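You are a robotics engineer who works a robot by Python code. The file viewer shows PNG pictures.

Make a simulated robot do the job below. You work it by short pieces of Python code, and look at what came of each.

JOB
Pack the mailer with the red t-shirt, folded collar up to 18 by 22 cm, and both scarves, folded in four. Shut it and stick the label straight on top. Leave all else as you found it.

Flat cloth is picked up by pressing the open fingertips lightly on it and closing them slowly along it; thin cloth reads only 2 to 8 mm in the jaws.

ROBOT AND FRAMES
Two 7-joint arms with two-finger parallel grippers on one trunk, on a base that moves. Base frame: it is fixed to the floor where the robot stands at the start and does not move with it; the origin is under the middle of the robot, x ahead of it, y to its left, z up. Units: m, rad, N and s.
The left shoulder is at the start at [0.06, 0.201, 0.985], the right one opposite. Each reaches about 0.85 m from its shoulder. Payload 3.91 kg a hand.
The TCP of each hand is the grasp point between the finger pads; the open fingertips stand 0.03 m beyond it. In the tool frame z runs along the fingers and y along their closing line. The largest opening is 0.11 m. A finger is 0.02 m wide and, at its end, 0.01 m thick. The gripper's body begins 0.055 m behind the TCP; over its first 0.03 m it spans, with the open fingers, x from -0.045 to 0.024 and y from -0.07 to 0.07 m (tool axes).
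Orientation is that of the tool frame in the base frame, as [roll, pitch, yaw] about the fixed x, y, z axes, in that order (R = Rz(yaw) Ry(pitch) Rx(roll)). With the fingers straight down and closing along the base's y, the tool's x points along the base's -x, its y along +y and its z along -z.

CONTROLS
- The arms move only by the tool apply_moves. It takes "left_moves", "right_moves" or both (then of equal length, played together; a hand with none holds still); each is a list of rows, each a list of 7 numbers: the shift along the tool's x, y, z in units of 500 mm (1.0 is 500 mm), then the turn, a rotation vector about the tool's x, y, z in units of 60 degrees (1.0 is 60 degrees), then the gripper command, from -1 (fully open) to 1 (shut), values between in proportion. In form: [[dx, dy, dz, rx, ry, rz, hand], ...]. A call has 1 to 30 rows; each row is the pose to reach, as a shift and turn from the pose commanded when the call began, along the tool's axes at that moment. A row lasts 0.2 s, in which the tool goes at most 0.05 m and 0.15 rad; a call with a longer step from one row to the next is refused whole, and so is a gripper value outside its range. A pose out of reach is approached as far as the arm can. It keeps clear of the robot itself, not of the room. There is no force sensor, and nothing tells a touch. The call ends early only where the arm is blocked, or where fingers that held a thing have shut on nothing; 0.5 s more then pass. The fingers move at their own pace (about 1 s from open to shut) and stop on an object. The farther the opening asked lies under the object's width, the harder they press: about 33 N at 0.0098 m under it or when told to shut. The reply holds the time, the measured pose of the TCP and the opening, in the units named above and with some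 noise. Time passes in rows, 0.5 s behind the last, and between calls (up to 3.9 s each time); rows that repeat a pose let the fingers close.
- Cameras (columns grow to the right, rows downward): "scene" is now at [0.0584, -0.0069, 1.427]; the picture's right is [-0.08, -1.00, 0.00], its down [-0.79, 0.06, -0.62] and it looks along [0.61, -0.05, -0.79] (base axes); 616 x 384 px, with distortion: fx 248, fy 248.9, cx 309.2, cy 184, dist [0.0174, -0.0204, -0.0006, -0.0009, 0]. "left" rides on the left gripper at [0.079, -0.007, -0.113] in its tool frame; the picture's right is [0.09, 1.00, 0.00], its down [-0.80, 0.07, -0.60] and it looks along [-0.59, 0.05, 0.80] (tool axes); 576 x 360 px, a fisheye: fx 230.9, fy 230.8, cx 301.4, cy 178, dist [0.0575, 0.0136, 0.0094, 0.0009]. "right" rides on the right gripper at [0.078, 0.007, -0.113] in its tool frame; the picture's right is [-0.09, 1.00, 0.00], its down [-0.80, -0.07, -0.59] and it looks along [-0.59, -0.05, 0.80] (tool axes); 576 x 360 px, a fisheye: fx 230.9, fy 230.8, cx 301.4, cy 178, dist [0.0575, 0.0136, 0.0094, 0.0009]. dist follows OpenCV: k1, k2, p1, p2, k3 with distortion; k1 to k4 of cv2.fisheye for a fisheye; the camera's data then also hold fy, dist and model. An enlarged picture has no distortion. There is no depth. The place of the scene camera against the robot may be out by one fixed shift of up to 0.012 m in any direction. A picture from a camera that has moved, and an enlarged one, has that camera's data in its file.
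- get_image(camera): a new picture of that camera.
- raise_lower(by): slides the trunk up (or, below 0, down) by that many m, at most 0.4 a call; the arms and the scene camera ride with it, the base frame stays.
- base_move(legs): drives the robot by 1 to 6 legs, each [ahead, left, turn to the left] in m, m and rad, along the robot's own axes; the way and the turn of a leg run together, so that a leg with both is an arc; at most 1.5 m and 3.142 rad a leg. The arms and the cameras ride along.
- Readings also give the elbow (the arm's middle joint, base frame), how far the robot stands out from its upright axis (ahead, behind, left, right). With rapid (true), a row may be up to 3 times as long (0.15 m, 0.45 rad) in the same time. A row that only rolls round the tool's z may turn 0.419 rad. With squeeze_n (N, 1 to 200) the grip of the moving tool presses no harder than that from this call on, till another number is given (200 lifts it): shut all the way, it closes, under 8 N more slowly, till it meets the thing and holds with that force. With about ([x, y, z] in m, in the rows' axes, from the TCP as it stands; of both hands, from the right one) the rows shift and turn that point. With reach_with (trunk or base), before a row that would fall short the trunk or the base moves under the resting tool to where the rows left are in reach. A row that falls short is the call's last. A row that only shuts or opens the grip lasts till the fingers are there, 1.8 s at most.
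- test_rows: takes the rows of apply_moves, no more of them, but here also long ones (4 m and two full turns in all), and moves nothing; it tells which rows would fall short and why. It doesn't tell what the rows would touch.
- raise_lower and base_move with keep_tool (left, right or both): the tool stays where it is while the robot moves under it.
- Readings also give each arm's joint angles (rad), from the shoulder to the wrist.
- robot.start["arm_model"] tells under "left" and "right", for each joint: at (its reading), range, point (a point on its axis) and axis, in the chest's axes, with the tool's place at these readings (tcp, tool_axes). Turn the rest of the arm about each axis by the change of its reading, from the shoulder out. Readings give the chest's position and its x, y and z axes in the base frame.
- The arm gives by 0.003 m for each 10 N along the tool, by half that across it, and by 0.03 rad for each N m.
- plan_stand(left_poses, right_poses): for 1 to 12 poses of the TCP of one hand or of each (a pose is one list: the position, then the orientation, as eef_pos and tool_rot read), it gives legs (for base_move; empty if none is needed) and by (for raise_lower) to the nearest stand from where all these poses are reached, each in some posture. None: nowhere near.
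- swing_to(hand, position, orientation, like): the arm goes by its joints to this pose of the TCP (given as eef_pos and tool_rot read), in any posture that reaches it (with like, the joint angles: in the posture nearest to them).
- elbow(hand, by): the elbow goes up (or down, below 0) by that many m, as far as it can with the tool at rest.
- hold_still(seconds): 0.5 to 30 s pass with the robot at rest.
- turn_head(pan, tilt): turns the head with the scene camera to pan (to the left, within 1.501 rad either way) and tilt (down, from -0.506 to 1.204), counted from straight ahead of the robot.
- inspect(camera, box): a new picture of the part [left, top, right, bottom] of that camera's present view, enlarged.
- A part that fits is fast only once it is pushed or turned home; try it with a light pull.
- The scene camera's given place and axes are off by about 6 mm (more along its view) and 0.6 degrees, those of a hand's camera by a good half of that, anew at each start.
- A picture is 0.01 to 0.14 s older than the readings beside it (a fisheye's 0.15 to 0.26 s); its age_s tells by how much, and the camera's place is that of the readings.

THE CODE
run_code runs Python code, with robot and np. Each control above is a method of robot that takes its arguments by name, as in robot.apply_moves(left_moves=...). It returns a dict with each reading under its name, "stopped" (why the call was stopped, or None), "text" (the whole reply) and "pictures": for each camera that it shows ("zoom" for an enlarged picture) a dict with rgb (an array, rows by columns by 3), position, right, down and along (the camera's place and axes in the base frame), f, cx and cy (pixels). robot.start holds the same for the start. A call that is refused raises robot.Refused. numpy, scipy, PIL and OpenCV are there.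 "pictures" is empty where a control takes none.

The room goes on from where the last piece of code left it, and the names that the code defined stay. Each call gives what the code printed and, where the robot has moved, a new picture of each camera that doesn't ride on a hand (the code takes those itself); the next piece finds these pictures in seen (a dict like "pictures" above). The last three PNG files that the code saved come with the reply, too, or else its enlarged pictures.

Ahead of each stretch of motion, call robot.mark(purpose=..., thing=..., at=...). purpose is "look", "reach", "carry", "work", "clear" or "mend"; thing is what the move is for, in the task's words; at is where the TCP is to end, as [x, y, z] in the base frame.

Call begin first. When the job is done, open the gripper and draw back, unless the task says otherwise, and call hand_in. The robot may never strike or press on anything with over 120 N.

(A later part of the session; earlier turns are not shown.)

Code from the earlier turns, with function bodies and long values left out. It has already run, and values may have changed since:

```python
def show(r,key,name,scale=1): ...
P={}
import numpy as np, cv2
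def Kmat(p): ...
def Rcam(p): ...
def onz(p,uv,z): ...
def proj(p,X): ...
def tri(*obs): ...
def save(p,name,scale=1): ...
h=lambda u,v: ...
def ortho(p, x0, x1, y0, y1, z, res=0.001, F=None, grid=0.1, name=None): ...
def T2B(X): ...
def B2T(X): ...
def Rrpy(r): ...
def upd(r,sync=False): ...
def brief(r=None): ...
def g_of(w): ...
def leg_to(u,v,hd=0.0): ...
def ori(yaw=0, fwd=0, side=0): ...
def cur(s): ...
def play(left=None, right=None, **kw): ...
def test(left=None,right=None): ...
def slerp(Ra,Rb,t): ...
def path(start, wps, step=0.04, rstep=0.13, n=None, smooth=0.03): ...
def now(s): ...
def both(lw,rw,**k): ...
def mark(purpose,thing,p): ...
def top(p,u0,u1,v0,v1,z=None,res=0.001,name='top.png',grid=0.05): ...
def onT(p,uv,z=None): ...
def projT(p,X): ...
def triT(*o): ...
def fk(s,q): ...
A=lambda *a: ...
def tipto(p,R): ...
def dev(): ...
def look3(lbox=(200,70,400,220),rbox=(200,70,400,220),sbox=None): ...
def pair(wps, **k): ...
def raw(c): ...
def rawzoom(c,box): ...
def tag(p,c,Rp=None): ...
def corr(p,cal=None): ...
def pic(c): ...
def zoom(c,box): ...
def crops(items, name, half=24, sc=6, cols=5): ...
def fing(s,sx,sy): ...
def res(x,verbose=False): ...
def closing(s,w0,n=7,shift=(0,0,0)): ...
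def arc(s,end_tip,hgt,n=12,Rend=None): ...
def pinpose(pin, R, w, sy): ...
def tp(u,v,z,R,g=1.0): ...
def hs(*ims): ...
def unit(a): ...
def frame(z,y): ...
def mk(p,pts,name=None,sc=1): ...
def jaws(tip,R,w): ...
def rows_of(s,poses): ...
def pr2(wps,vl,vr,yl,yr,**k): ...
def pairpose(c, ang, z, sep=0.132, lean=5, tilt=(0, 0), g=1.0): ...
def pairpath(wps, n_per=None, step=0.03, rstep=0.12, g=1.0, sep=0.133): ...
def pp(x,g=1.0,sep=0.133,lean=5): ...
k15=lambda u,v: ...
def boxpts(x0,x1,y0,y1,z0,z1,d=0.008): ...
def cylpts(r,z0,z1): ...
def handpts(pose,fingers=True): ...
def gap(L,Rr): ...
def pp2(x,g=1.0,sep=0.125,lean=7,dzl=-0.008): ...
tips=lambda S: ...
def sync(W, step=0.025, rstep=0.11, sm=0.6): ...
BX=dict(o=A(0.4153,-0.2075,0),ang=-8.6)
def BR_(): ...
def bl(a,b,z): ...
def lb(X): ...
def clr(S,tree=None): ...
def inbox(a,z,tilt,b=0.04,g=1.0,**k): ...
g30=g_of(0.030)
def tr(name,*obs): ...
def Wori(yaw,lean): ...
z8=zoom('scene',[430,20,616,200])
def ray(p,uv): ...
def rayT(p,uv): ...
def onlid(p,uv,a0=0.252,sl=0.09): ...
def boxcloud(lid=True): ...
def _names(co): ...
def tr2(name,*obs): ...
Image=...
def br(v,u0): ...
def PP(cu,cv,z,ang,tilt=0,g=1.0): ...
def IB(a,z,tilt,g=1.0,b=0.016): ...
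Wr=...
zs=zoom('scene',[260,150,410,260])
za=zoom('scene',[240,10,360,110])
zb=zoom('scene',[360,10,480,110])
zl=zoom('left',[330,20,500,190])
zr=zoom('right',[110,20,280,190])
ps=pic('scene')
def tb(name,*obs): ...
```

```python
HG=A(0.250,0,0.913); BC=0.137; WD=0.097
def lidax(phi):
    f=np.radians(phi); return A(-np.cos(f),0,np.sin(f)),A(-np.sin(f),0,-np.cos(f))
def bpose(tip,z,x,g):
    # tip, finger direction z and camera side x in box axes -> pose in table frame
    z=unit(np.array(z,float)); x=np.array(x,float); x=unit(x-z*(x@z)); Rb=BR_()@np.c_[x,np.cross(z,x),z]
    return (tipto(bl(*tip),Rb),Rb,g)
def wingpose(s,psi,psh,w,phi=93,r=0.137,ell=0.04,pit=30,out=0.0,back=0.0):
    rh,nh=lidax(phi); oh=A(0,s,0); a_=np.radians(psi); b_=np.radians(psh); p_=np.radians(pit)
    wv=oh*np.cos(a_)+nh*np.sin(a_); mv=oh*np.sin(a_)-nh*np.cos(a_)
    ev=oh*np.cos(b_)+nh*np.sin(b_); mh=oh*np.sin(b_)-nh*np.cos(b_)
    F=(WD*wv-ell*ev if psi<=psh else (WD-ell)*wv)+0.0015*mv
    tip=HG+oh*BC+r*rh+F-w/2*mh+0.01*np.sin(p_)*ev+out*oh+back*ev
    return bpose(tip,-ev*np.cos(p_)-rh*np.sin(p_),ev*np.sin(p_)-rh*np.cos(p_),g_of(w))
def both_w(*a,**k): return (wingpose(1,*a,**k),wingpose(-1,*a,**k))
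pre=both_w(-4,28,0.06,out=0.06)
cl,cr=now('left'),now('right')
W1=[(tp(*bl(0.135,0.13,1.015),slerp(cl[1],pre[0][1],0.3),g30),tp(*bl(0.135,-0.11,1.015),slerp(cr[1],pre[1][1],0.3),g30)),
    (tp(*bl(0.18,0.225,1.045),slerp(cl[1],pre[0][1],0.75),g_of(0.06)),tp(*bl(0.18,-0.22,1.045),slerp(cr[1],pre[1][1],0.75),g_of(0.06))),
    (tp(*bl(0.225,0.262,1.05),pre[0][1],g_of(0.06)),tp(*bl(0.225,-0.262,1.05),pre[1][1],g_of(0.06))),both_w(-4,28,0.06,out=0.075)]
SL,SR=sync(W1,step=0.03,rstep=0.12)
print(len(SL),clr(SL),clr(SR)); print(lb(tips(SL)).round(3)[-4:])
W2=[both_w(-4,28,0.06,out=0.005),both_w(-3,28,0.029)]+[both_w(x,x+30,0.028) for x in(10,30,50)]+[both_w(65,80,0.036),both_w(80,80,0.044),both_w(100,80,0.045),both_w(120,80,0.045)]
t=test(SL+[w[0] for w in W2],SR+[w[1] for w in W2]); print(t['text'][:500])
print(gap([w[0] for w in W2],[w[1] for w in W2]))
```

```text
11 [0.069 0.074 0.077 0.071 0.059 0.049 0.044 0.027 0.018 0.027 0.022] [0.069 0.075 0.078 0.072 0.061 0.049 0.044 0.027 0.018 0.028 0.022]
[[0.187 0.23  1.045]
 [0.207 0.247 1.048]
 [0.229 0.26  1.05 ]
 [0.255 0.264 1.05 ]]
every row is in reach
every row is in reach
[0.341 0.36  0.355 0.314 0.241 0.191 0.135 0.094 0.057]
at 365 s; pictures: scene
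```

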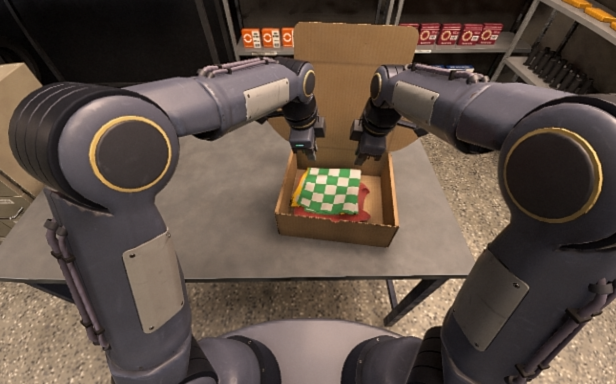

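```python
mark('reach','mailer lid wings',SR[-1][0])
play(SL,SR); brief(); dev()
ps=pic('scene'); pl=pic('left'); pr=pic('right')
zs=zoom('scene',[220,10,490,260]); save(zs,'zs.png',2); save(pl,'l.png',2); save(pr,'r.png',2)
```

```text
t 368.4 stopped None
left T [0.6997 0.0393 1.0653] w 0.0605 z [ 0.26 -0.81 -0.52] y [ 0.94  0.33 -0.04] elb [0.34 0.16 1.21] q [ 0.1   0.74 -0.12  0.9   0.76  1.36 -1.54]
right T [ 0.6134 -0.528   1.0658] w 0.0602 z [ 0.49  0.7  -0.52] y [-0.8   0.6   0.04] elb [ 0.28 -0.47  1.24] q [ 0.13  0.56 -0.71  1.11  1.11  1.55 -1.78]
base T [ 0.048  -0.1374] head -0.01 chest z 0.9834
left meas-cmd mm [ 0.3 -0.1 -0.2] tip z 1.0496 w 0.0605
right meas-cmd mm [-0.3 -0.6  0.3] tip z 1.0502 w 0.0602
at 368 s; pictures: scene, zs.png, l.png, r.png
```

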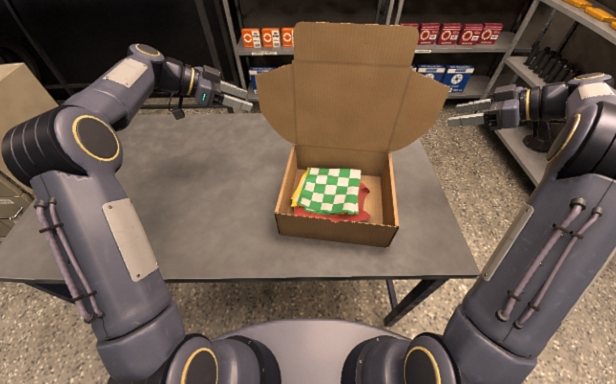

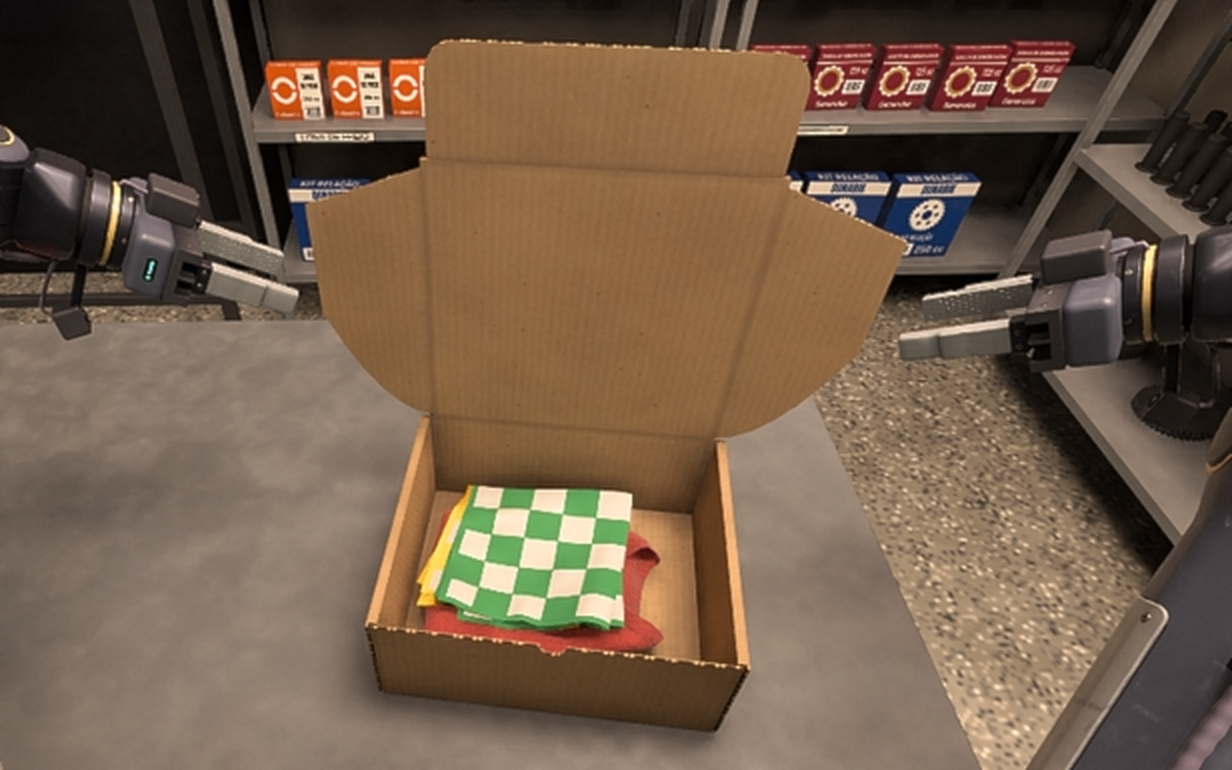

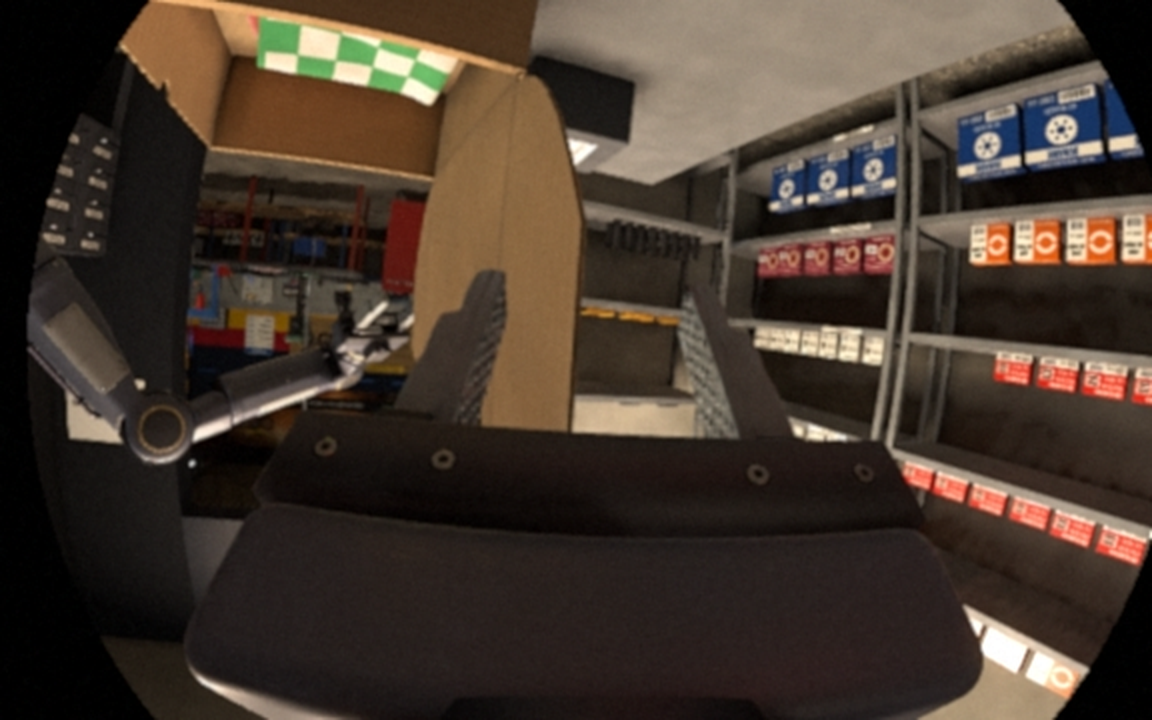

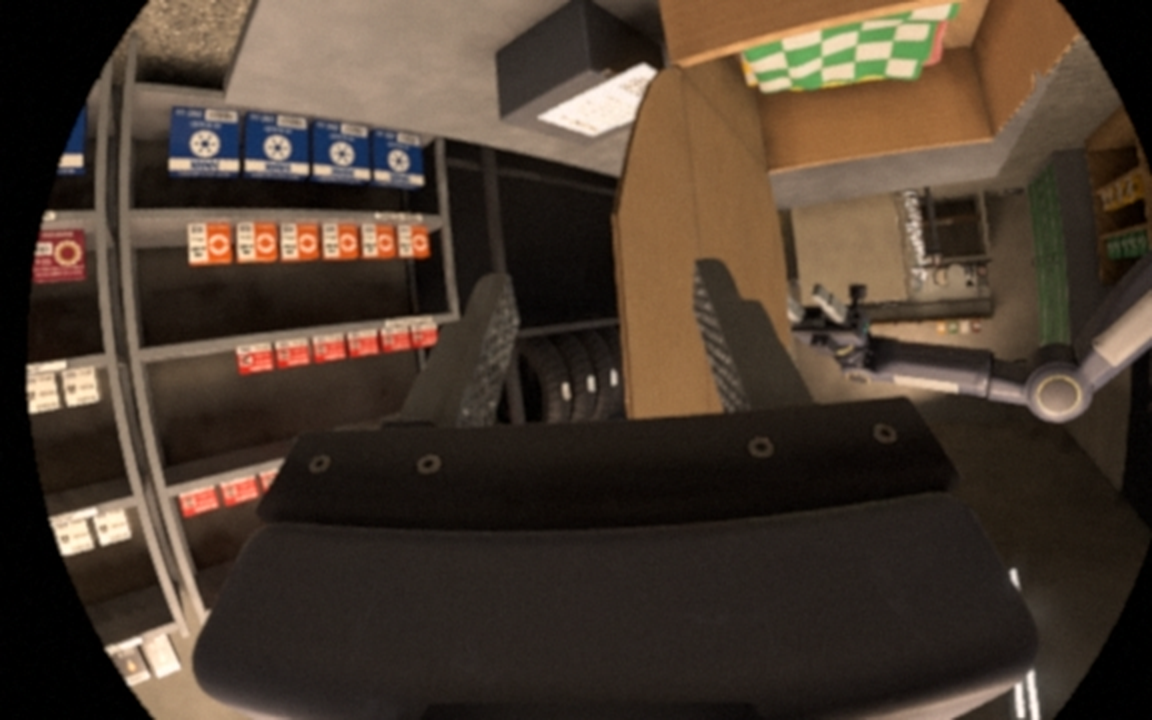

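```python
P['labR']=zoom('right',[240,0,345,80]); P['labL']=zoom('left',[255,15,330,100]); save(P['labR'],'a.png',2); save(P['labL'],'b.png',2)
tb('L edge low',(zs,h(324,316)),(pl,h(583,218)))
tb('R edge low',(zs,h(855,358)),(pr,h(613,214)))
# where the straight edges lie: intersect hand-camera rays with b=+-0.235
for p_,uv,s in[(pl,(581,240),1),(pl,(577,330),1),(pl,(571,425),1),(pr,(615,240),-1),(pr,(621,330),-1),(pr,(627,415),-1)]:
    o,d=rayT(p_,h(*uv)); o=lb(o); d=d@BR_(); print(s,(o+d*(s*0.235-o[1])/d[1]).round(4))
for uv in[(307,204),(324,316),(908,238),(855,358),(420,158),(421,167),(791,177),(790,187),(430,300),(752,300)]: print(uv,onlid(zs,h(*uv),0.250,0.052))
```

```text
L edge low [0.2604 0.2375 1.0151] [0.0006, 0.0006]
R edge low [ 0.2614 -0.2342  1.0142] [0.0012, 0.0012]
1 [0.2622 0.235  1.0241]
1 [0.2647 0.235  1.0606]
1 [0.2663 0.235  1.1002]
-1 [ 0.2623 -0.235   1.0262]
-1 [ 0.2645 -0.235   1.0629]
-1 [ 0.2663 -0.235   1.0986]
(307, 204) [0.261 0.235 1.12 ]
(324, 316) [0.256 0.236 1.018]
(908, 238) [ 0.261 -0.232  1.123]
(855, 358) [ 0.256 -0.232  1.017]
(420, 158) [0.263 0.14  1.161]
(421, 167) [0.263 0.139 1.155]
(791, 177) [ 0.263 -0.135  1.163]
(790, 187) [ 0.263 -0.136  1.156]
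(430, 300) [0.257 0.137 1.042]
(752, 300) [ 0.258 -0.133  1.064]
at 368 s; pictures: a.png, b.png
```

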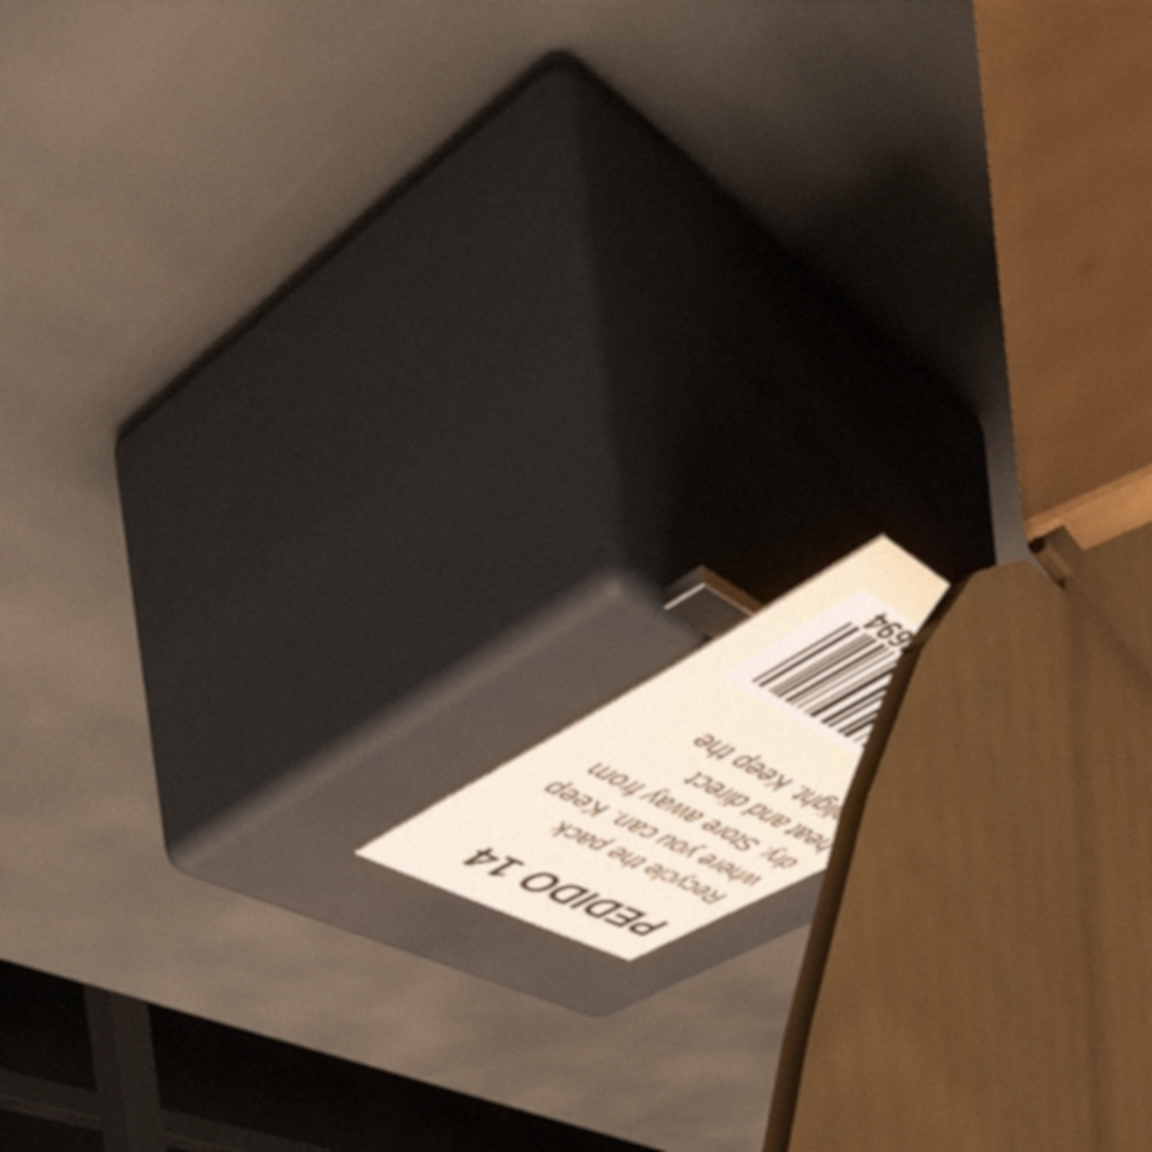

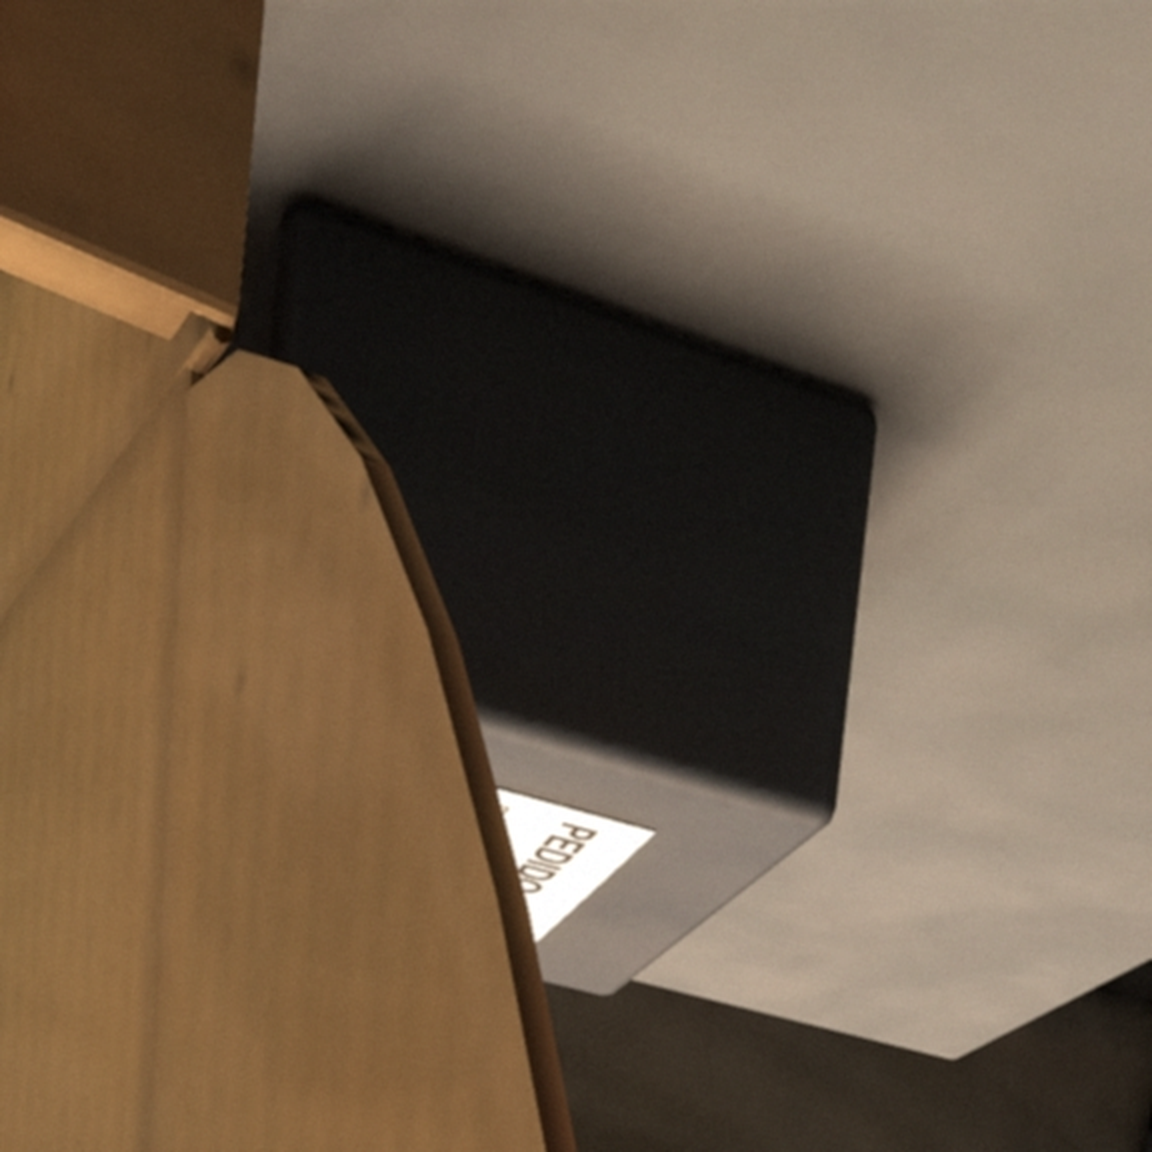

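```python
HG=A(0.2515,0.002,0.913); WD=0.0985
W2=[both_w(-3,28,0.055,out=0.02),both_w(-3,28,0.04,out=0.004),both_w(-2,28,0.030)]
SL,SR=sync(W2,step=0.018); SL.append(SL[-1]); SR.append(SR[-1])
for x in np.arange(4,53,6.0):
    l_,r_=both_w(x,x+29,0.029); SL.append(l_); SR.append(r_)
t=test(SL,SR); print(len(SL),t['text'][:200])
if 'every row' in t['text']:
    mark('work','mailer lid wings',SR[-1][0])
    play(SL,SR); dev()
    pl=pic('left'); pr=pic('right')
    zs=zoom('scene',[220,10,490,260]); save(zs,'zs.png',2); save(pl,'l.png',1.5); save(pr,'r.png',1.5)
```

```text
every row is in reach
14 every row is in reach
STOPPED: stopped in row 12 (right hand): the held thing left the tool; the commanded pose is now the measured one
time_s: 371.7
left_eef_pos: [0.608, 0.234, 1.0679]
left_tool_rot: [-3.098, 1.002, 2.969]
left_grip_width: 0.021
left_joint angles: [-0.325, 0.368, -0.26, 1.63, 0.75, 0.44, -1.204]
left_elbow: [0.154, 0.208, 1.293]
right_eef_pos: [0.7172, -0.1601, 1.0671]
right_tool_rot: [3.093, 1.002, -2.44]
right_grip_width: 0.0302
right_joint angles: [-0.538, 0.145, -0.836, 1.806, 0.906, 0.499, -1.389]
right_elbow: [0.312, -0.34, 1.306]
left joints allow a turn about the tool's z of: [3.316, -4.538]
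right joints allow a turn about the tool's z of: [4.538, -1.745]
trunk travel left (down, up): [-0.428, 0.162]
robot x, y, heading: [0.0999, -0.1059, 0.41]
stands out: [0.64, 0.29, 0.34, 0.4]
chest position: [0.1036, -0.1116, 0.9835]
chest axes: [[0.9174, 0.3979, -0.0015], [-0.3979, 0.9174, 0.0002], [0.0015, 0.0004, 1.0]]
head pan, tilt: [0.0, 0.88]
stopped in row 12 (right hand): the held thing left the tool; the commanded pose is now the measured one
left meas-cmd mm [0. 0. 0.] tip z 1.0518 w 0.021
right meas-cmd mm [0. 0. 0.] tip z 1.051 w 0.0302
at 372 s; pictures: scene, zs.png, l.png, r.png
```

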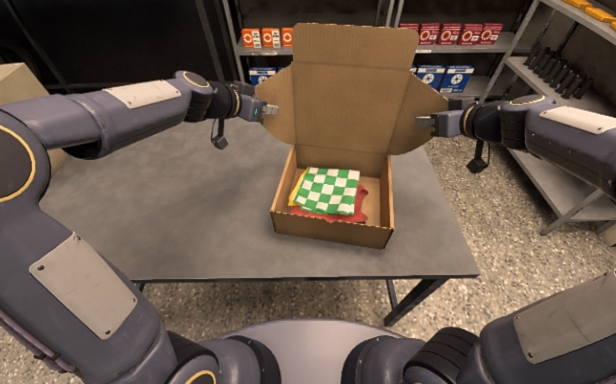

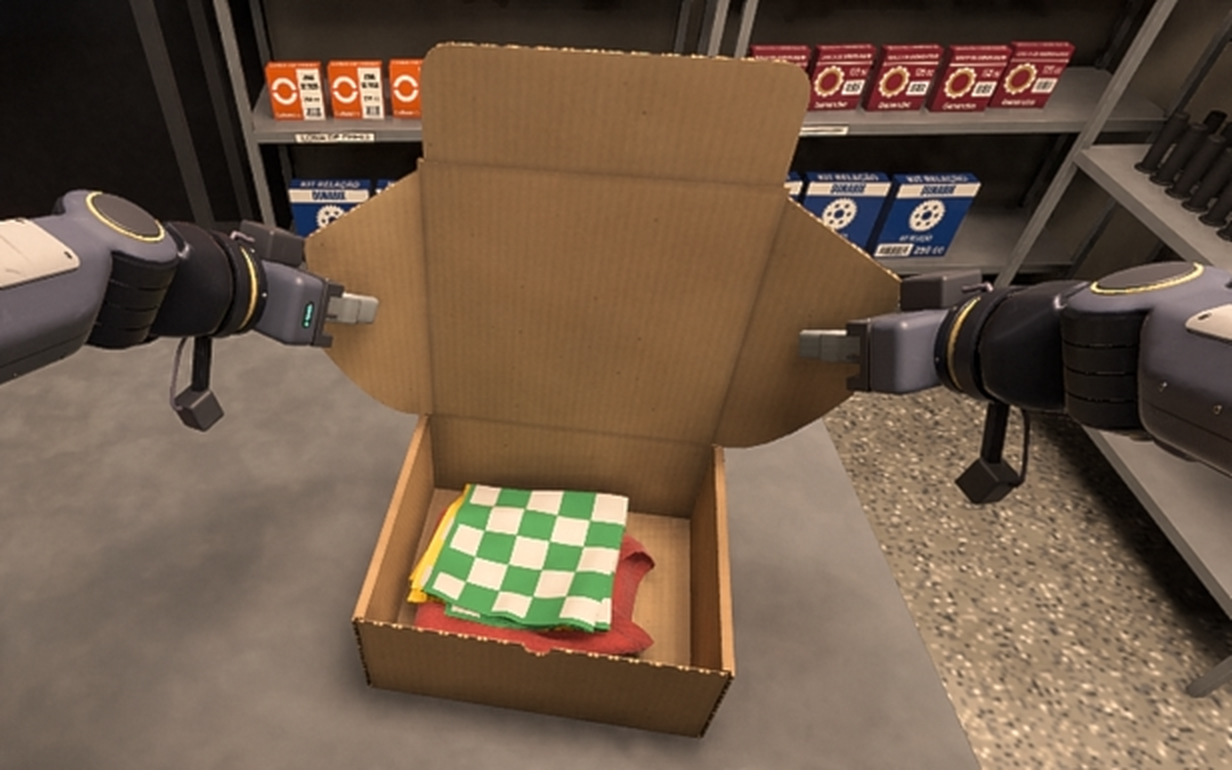

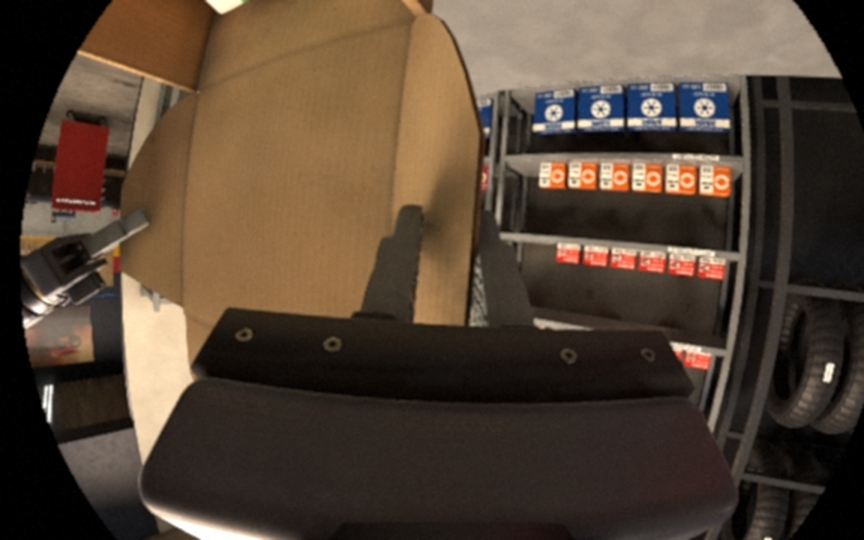

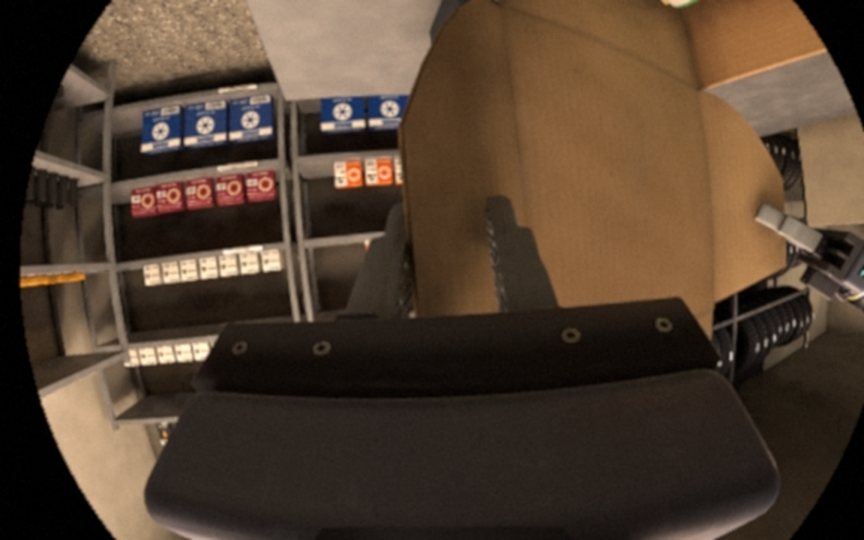

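```python
def boxfit(p,fl,fr,z=0.91,setit=True):
    a_=onT(p,fl,z); b_=onT(p,fr,z); d_=a_-b_; ang=np.degrees(np.arctan2(-d_[0],d_[1])); o=(a_+b_)/2; o[2]=0
    print('width',np.linalg.norm(d_).round(4),'o',o.round(4),'ang',ang.round(2),'was',BX['o'],BX['ang'])
    if setit: BX['o']=o; BX['ang']=ang
zs0=zoom('scene',[260,140,410,260]); save(zs0,'a.png',2)
boxfit(zs,h(353,619),h(734,675),setit=False)
```

```text
width 0.2996 o [ 0.4162 -0.1948  0.    ] ang -10.69 was [ 0.4153 -0.2075  0.    ] -8.6
at 373 s; pictures: a.png
```

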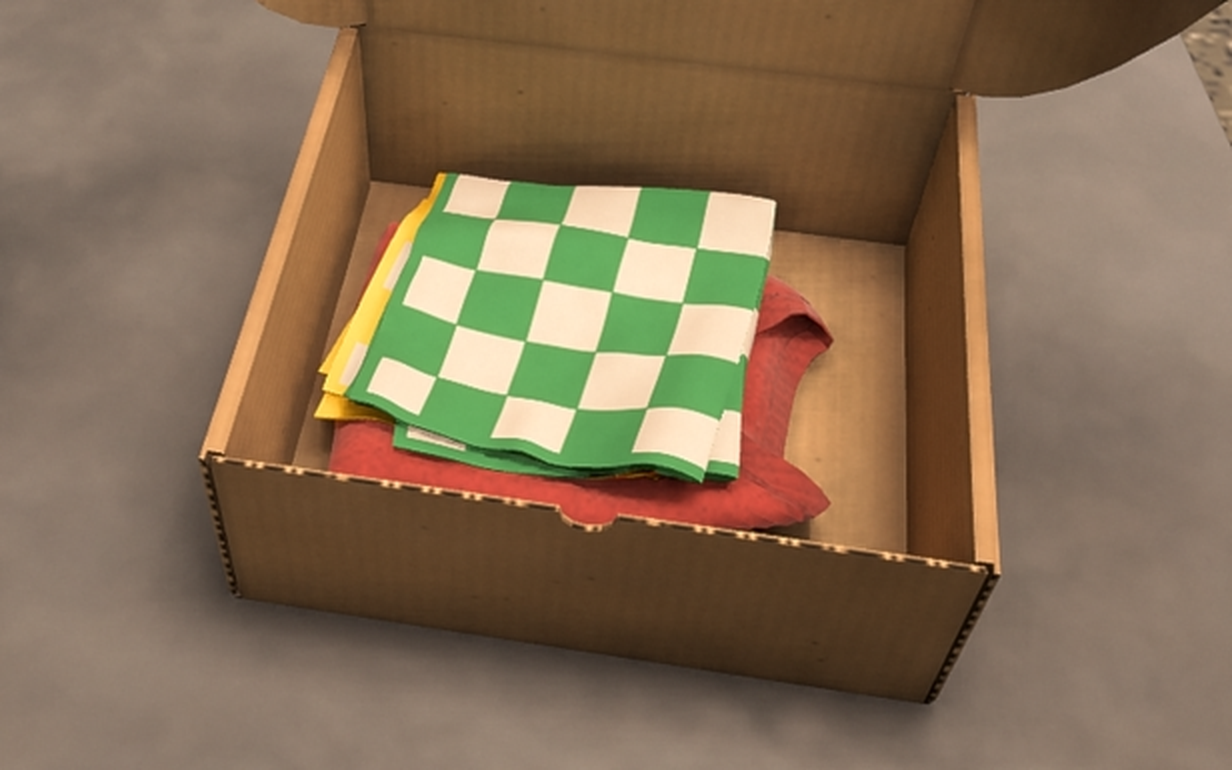

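```python
boxfit(zs0,h(199,459),h(1000,574))
print('hinge',lb(onT(zs0,h(362,27),0.913)),lb(onT(zs0,h(957,92),0.913)))
print('crease ends',lb(onT(zs,h(419,159),1.162)),lb(onT(zs,h(788,184),1.162)))
cl_=lb(onT(zs,h(305,238),1.120)); cr_=lb(onT(zs,h(903,276),1.120)); print(cl_,cr_)
for s,p_,uv in[(1,pl,(478,125)),(-1,pr,(399,128))]:
    print(lb(onT(p_,k15(*uv),1.013)))
for s in('left','right'):
    p_,R_=cur(s); print(s,lb(p_+0.03*R_[:,2]).round(4),(BR_().T@R_[:,2]).round(2))
```

```text
width 0.3005 o [ 0.4147 -0.1958  0.    ] ang -10.47 was [ 0.4153 -0.2075  0.    ] -8.6
hinge [0.2504 0.1382 0.913 ] [ 0.2511 -0.1417  0.913 ]
crease ends [0.2574 0.137  1.162 ] [ 0.2607 -0.1349  1.162 ]
[0.2043 0.2178 1.12  ] [ 0.2228 -0.2246  1.12  ]
[0.2023 0.2113 1.013 ]
[ 0.2202 -0.2224  1.013 ]
left [0.2252 0.1904 1.0518] [ 0.75 -0.38 -0.54]
right [ 0.238  -0.1945  1.051 ] [ 0.73  0.42 -0.54]
at 373 s; pictures: none, as the robot has not moved
```

```python
HG=A(0.2505,0.0,0.913); PH=92.2
def wp2(s,psi,psh,w,ell=0.03,**k): return wingpose(s,psi,psh,w,phi=PH,ell=ell,r=0.139,**k)
for s,n,ps_,ph_ in[(1,'left',34.5,63,),(-1,'right',22,60)]:
    q=wp2(s,ps_,ph_,0.021 if s==1 else 0.030); print(n,((q[0]-cur(n)[0])*1000).round(1))
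seqL=[(35,64,0.030),(37,66,0.032),(41,69,0.034),(47,73,0.034),(54,77,0.034),(61,80,0.036),(68,80,0.038),(75,80,0.04),(82,80,0.04),(90,80,0.04)]
seqR=[(26,62,0.033),(33,65,0.034),(40,69,0.034),(47,73,0.034),(54,77,0.034),(61,80,0.036),(68,80,0.038),(75,80,0.04),(82,80,0.04),(90,80,0.04)]
SL=[wp2(1,*x) for x in seqL]; SR=[wp2(-1,*x) for x in seqR]
t=test(SL,SR); print(len(SL),t['text'][:200])
if 'every row' in t['text']:
    mark('work','mailer lid wings',SR[-1][0])
    play(SL,SR); dev()
    pl=pic('left'); pr=pic('right')
    zs=zoom('scene',[220,10,490,260]); save(zs,'zs.png',2); save(pl,'l.png',1.5); save(pr,'r.png',1.5)
```

```text
left [-4.7  9.5  1.3]
right [-5.1 -8.5  1.5]
every row is in reach
10 every row is in reach
left meas-cmd mm [ 1.2  1.2 -0.8] tip z 1.054 w 0.0386
right meas-cmd mm [ 0.4 -0.8 -0.5] tip z 1.0543 w 0.04
at 376 s; pictures: scene, zs.png, l.png, r.png
```

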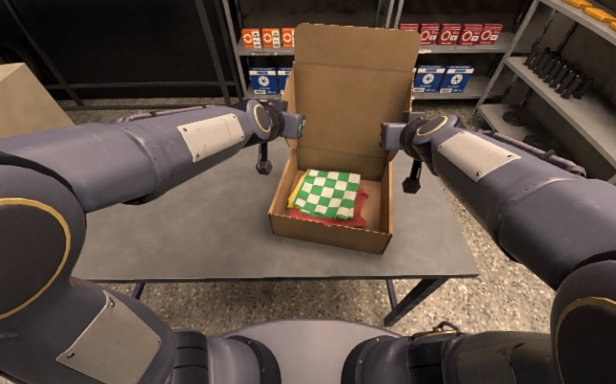

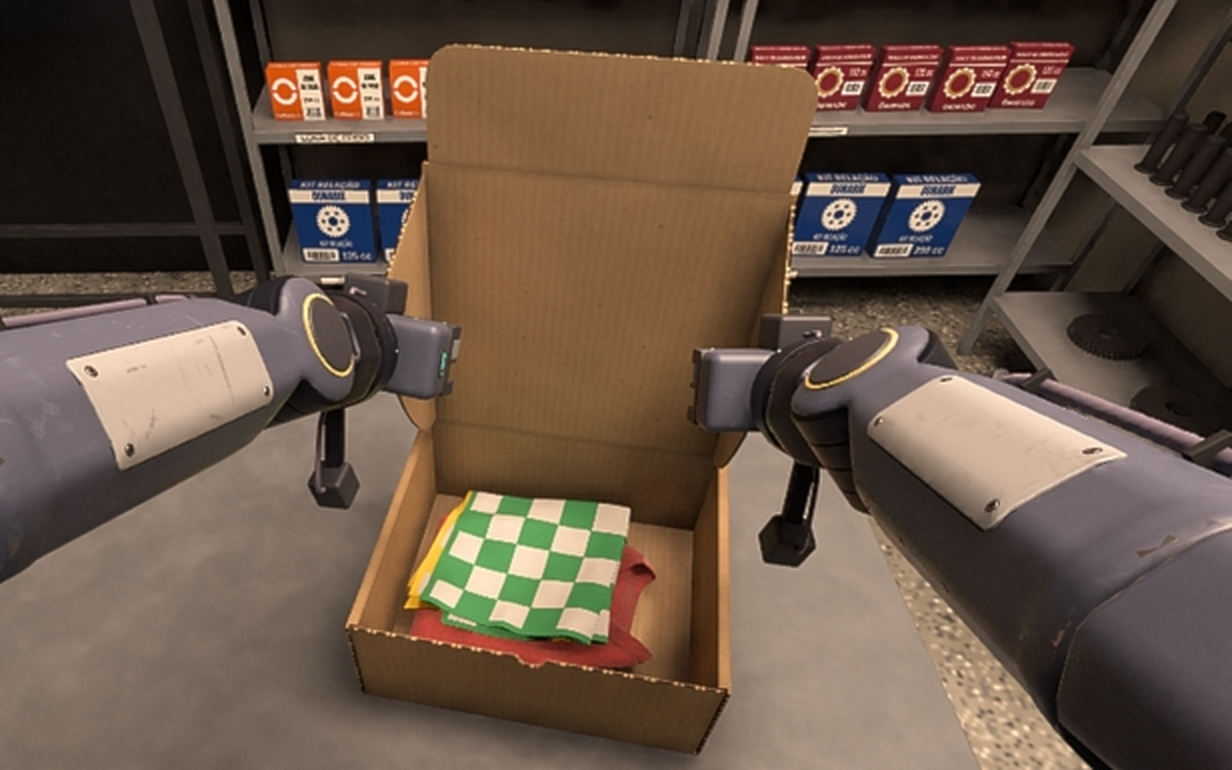

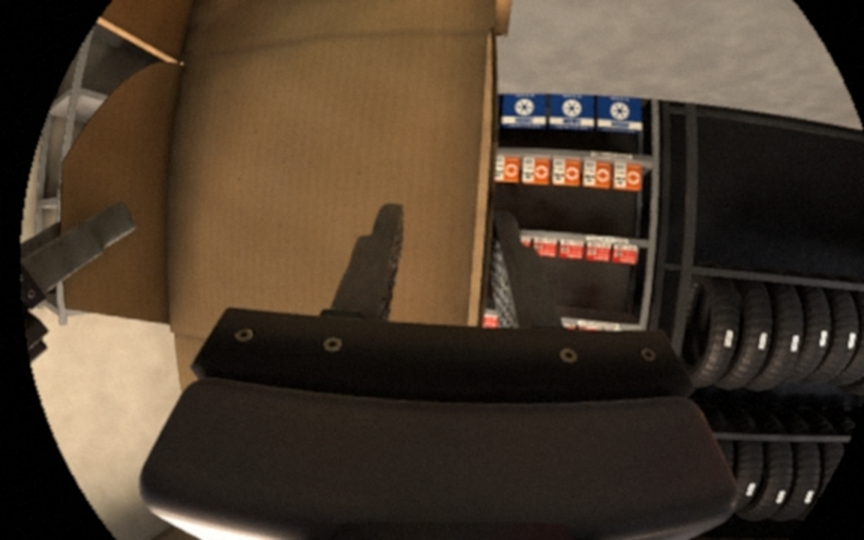

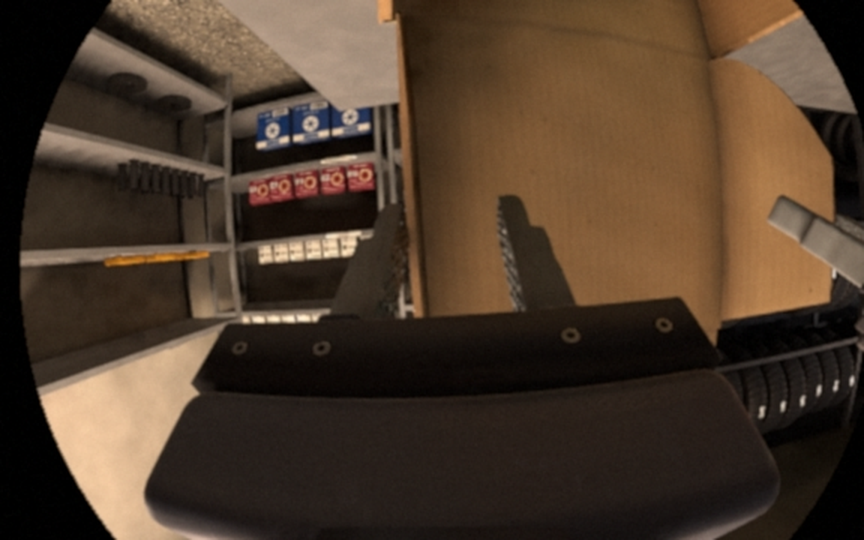

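```python
boxfit(zs,h(347,629),h(729,691))
print('crease ends',lb(onT(zs,h(425,162),1.162)),lb(onT(zs,h(797,195),1.162)))
for s,p_,uv in[(1,pl,(486,150)),(-1,pr,(404,150))]:
    print(lb(onT(p_,k15(*uv),1.02)))
for s,n in[(1,'left'),(-1,'right')]:
    p_,R_=cur(n); print(n,lb(p_+0.03*R_[:,2]+0.02*R_[:,1]).round(4),lb(p_+0.03*R_[:,2]-0.02*R_[:,1]).round(4),(BR_().T@R_[:,2]).round(2))
X=tb('Rwing low corner',(pl,k15(63,160)),(pr,k15(404,138)))
X=tb('Lwing low corner',(pr,k15(833,160)),(pl,k15(488,143)))
```

```text
width 0.2977 o [ 0.4044 -0.1895  0.    ] ang -11.56 was [ 0.4147 -0.1958  0.    ] -10.466782663270614
crease ends [0.2625 0.1324 1.162 ] [ 0.2592 -0.1394  1.162 ]
[0.1798 0.1359 1.02  ]
[ 0.1888 -0.1404  1.02  ]
left [0.1911 0.1387 1.0547] [0.1849 0.0992 1.055 ] [ 0.84 -0.13 -0.53]
right [ 0.1888 -0.1007  1.055 ] [ 0.1965 -0.1399  1.0547] [ 0.83  0.17 -0.53]
Rwing low corner [ 0.1609 -0.1405  1.021 ] [0.0021, 0.0021]
Lwing low corner [0.16   0.1368 1.0225] [0.0002, 0.0002]
at 376 s; pictures: none, as the robot has not moved
```

```python
HG=A(0.251,-0.001,0.913)
seq=[(97,80,0.042),(105,80,0.044),(113,80,0.045),(120,80,0.045),(126,80,0.045),(126,80,0.045),(116,80,0.045),(104,80,0.045),(92,80,0.045),(82,80,0.045),(74,80,0.045)]
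def wp3(s,psi,psh,w): 
    return wingpose(s,psi,psh,w,phi=PH,ell=0.036,r=0.139)
print((wp3(1,90,80,0.04)[0]-cur('left')[0])*1000,(wp3(-1,90,80,0.04)[0]-cur('right')[0])*1000)
SL=[wp3(1,*x) for x in seq]; SR=[wp3(-1,*x) for x in seq]
print(gap(SL,SR))
t=test(SL,SR); print(len(SL),t['text'][:200])
if 'every row' in t['text']:
    mark('work','mailer lid wings',SR[4][0])
    play(SL,SR); dev()
    pl=pic('left'); pr=pic('right')
    zs=zoom('scene',[220,10,490,260]); save(zs,'zs.png',2); save(pl,'l.png',1.5); save(pr,'r.png',1.5)
```

```text
[-2.374   0.6547 -0.2303] [-7.046   1.5642 -0.2303]
[0.102 0.083 0.065 0.051 0.04  0.04  0.059 0.084 0.11  0.132 0.156]
every row is in reach
11 every row is in reach
left meas-cmd mm [ 0.7  0.4 -0.6] tip z 1.0539 w 0.0448
right meas-cmd mm [ 0.3 -0.1 -0.2] tip z 1.0544 w 0.0451
at 379 s; pictures: scene, zs.png, l.png, r.png
```

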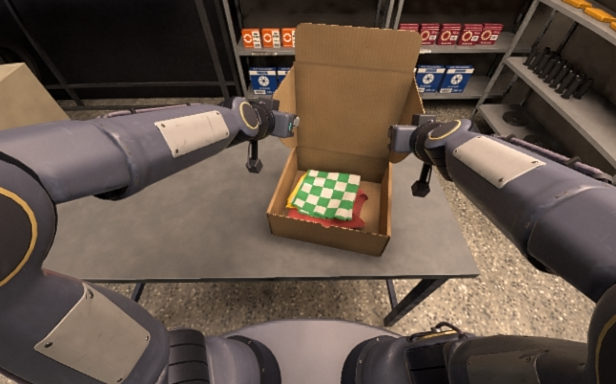

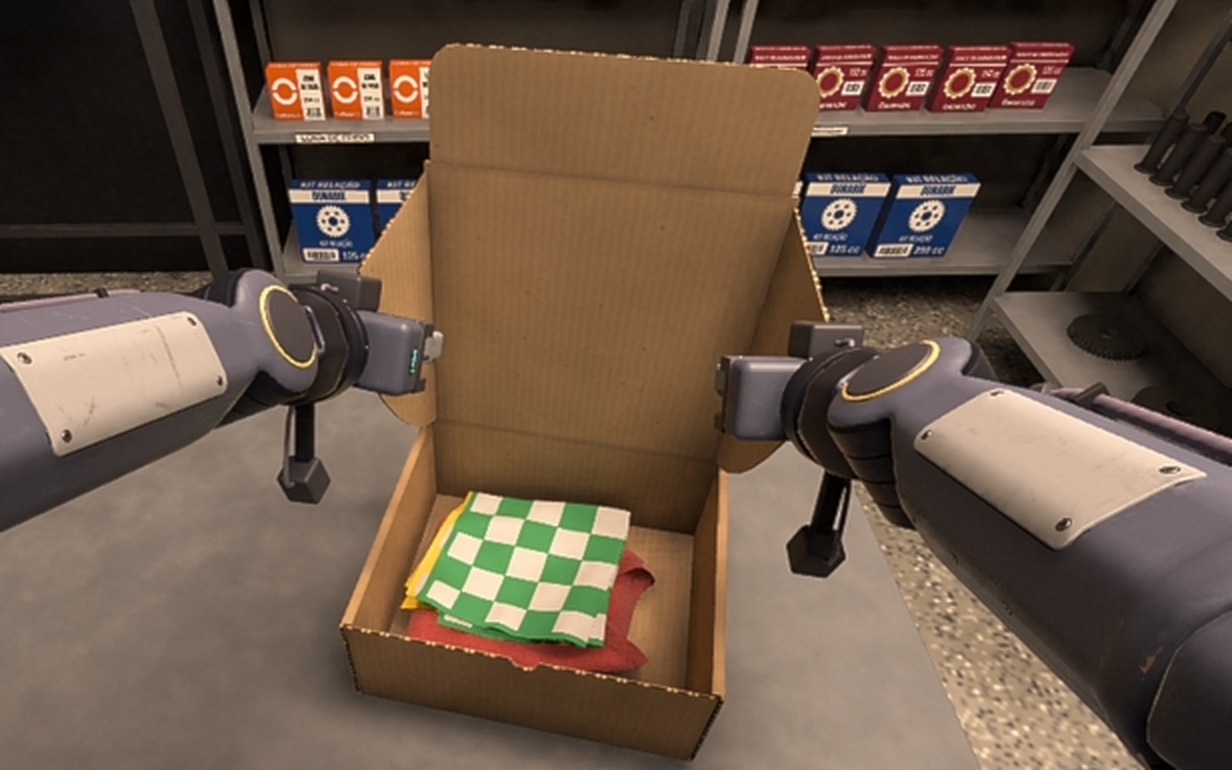

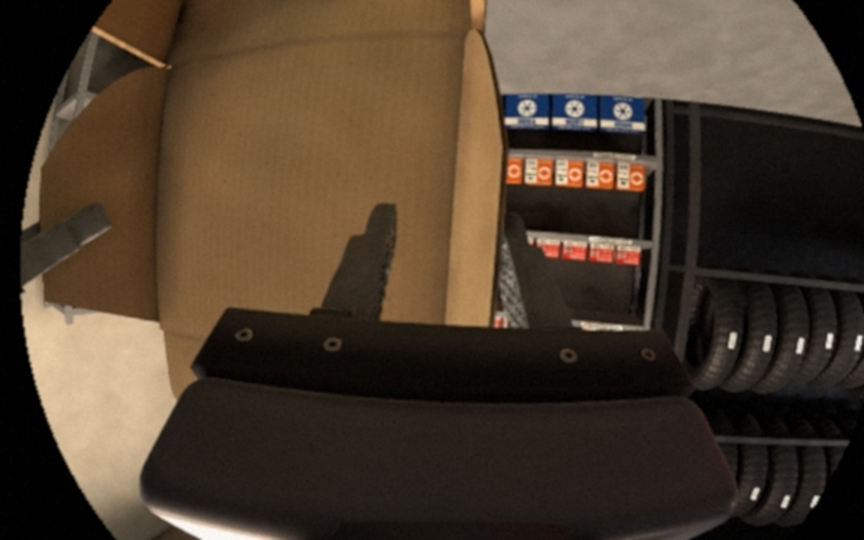

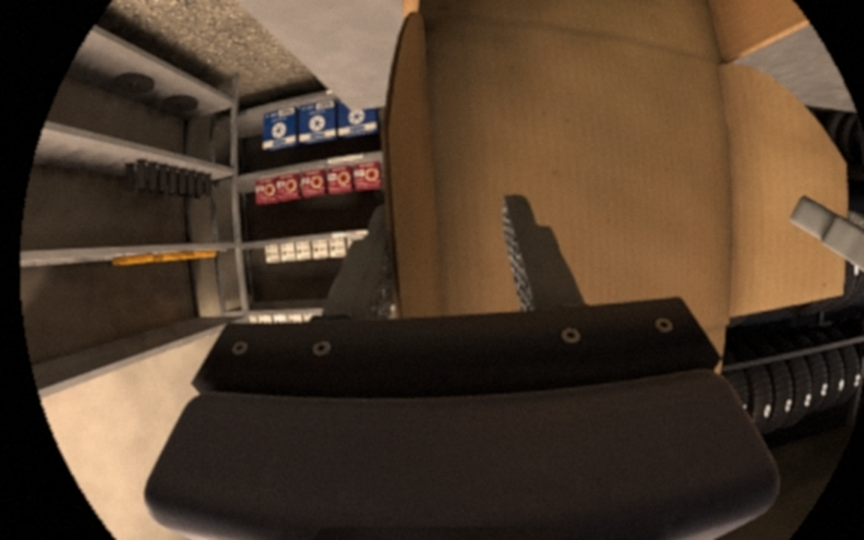

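```python
zl=zoom('left',[300,110,380,220]); zr=zoom('right',[215,110,295,220]); 
Image.fromarray(np.hstack([zl['rgb'],zr['rgb']])).resize((1728,864)).save('lr.png')
boxfit(zs,h(341,627),h(725,697))
tb('Rwing low corner',(pl,k15(42,170)),(pr,k15(385,143)))
tb('Lwing low corner',(pr,k15(847,162)),(pl,k15(505,147)))
for s,n in[(1,'left'),(-1,'right')]:
    p_,R_=cur(n); print(n,lb(p_+0.03*R_[:,2]+0.0225*R_[:,1]).round(4),lb(p_+0.03*R_[:,2]-0.0225*R_[:,1]).round(4),(BR_().T@R_[:,2]).round(2))
```

```text
width 0.3 o [ 0.403  -0.1849  0.    ] ang -12.81 was [ 0.4044 -0.1895  0.    ] -11.564814814685809
Rwing low corner [ 0.1647 -0.1666  1.023 ] [0.0008, 0.0008]
Lwing low corner [0.1666 0.1606 1.0207] [0.0009, 0.0009]
left [0.1915 0.1592 1.0543] [0.1847 0.1147 1.0546] [ 0.84 -0.13 -0.53]
right [ 0.1897 -0.117   1.0546] [ 0.1985 -0.1612  1.0543] [ 0.83  0.17 -0.53]
at 379 s; pictures: lr.png
```

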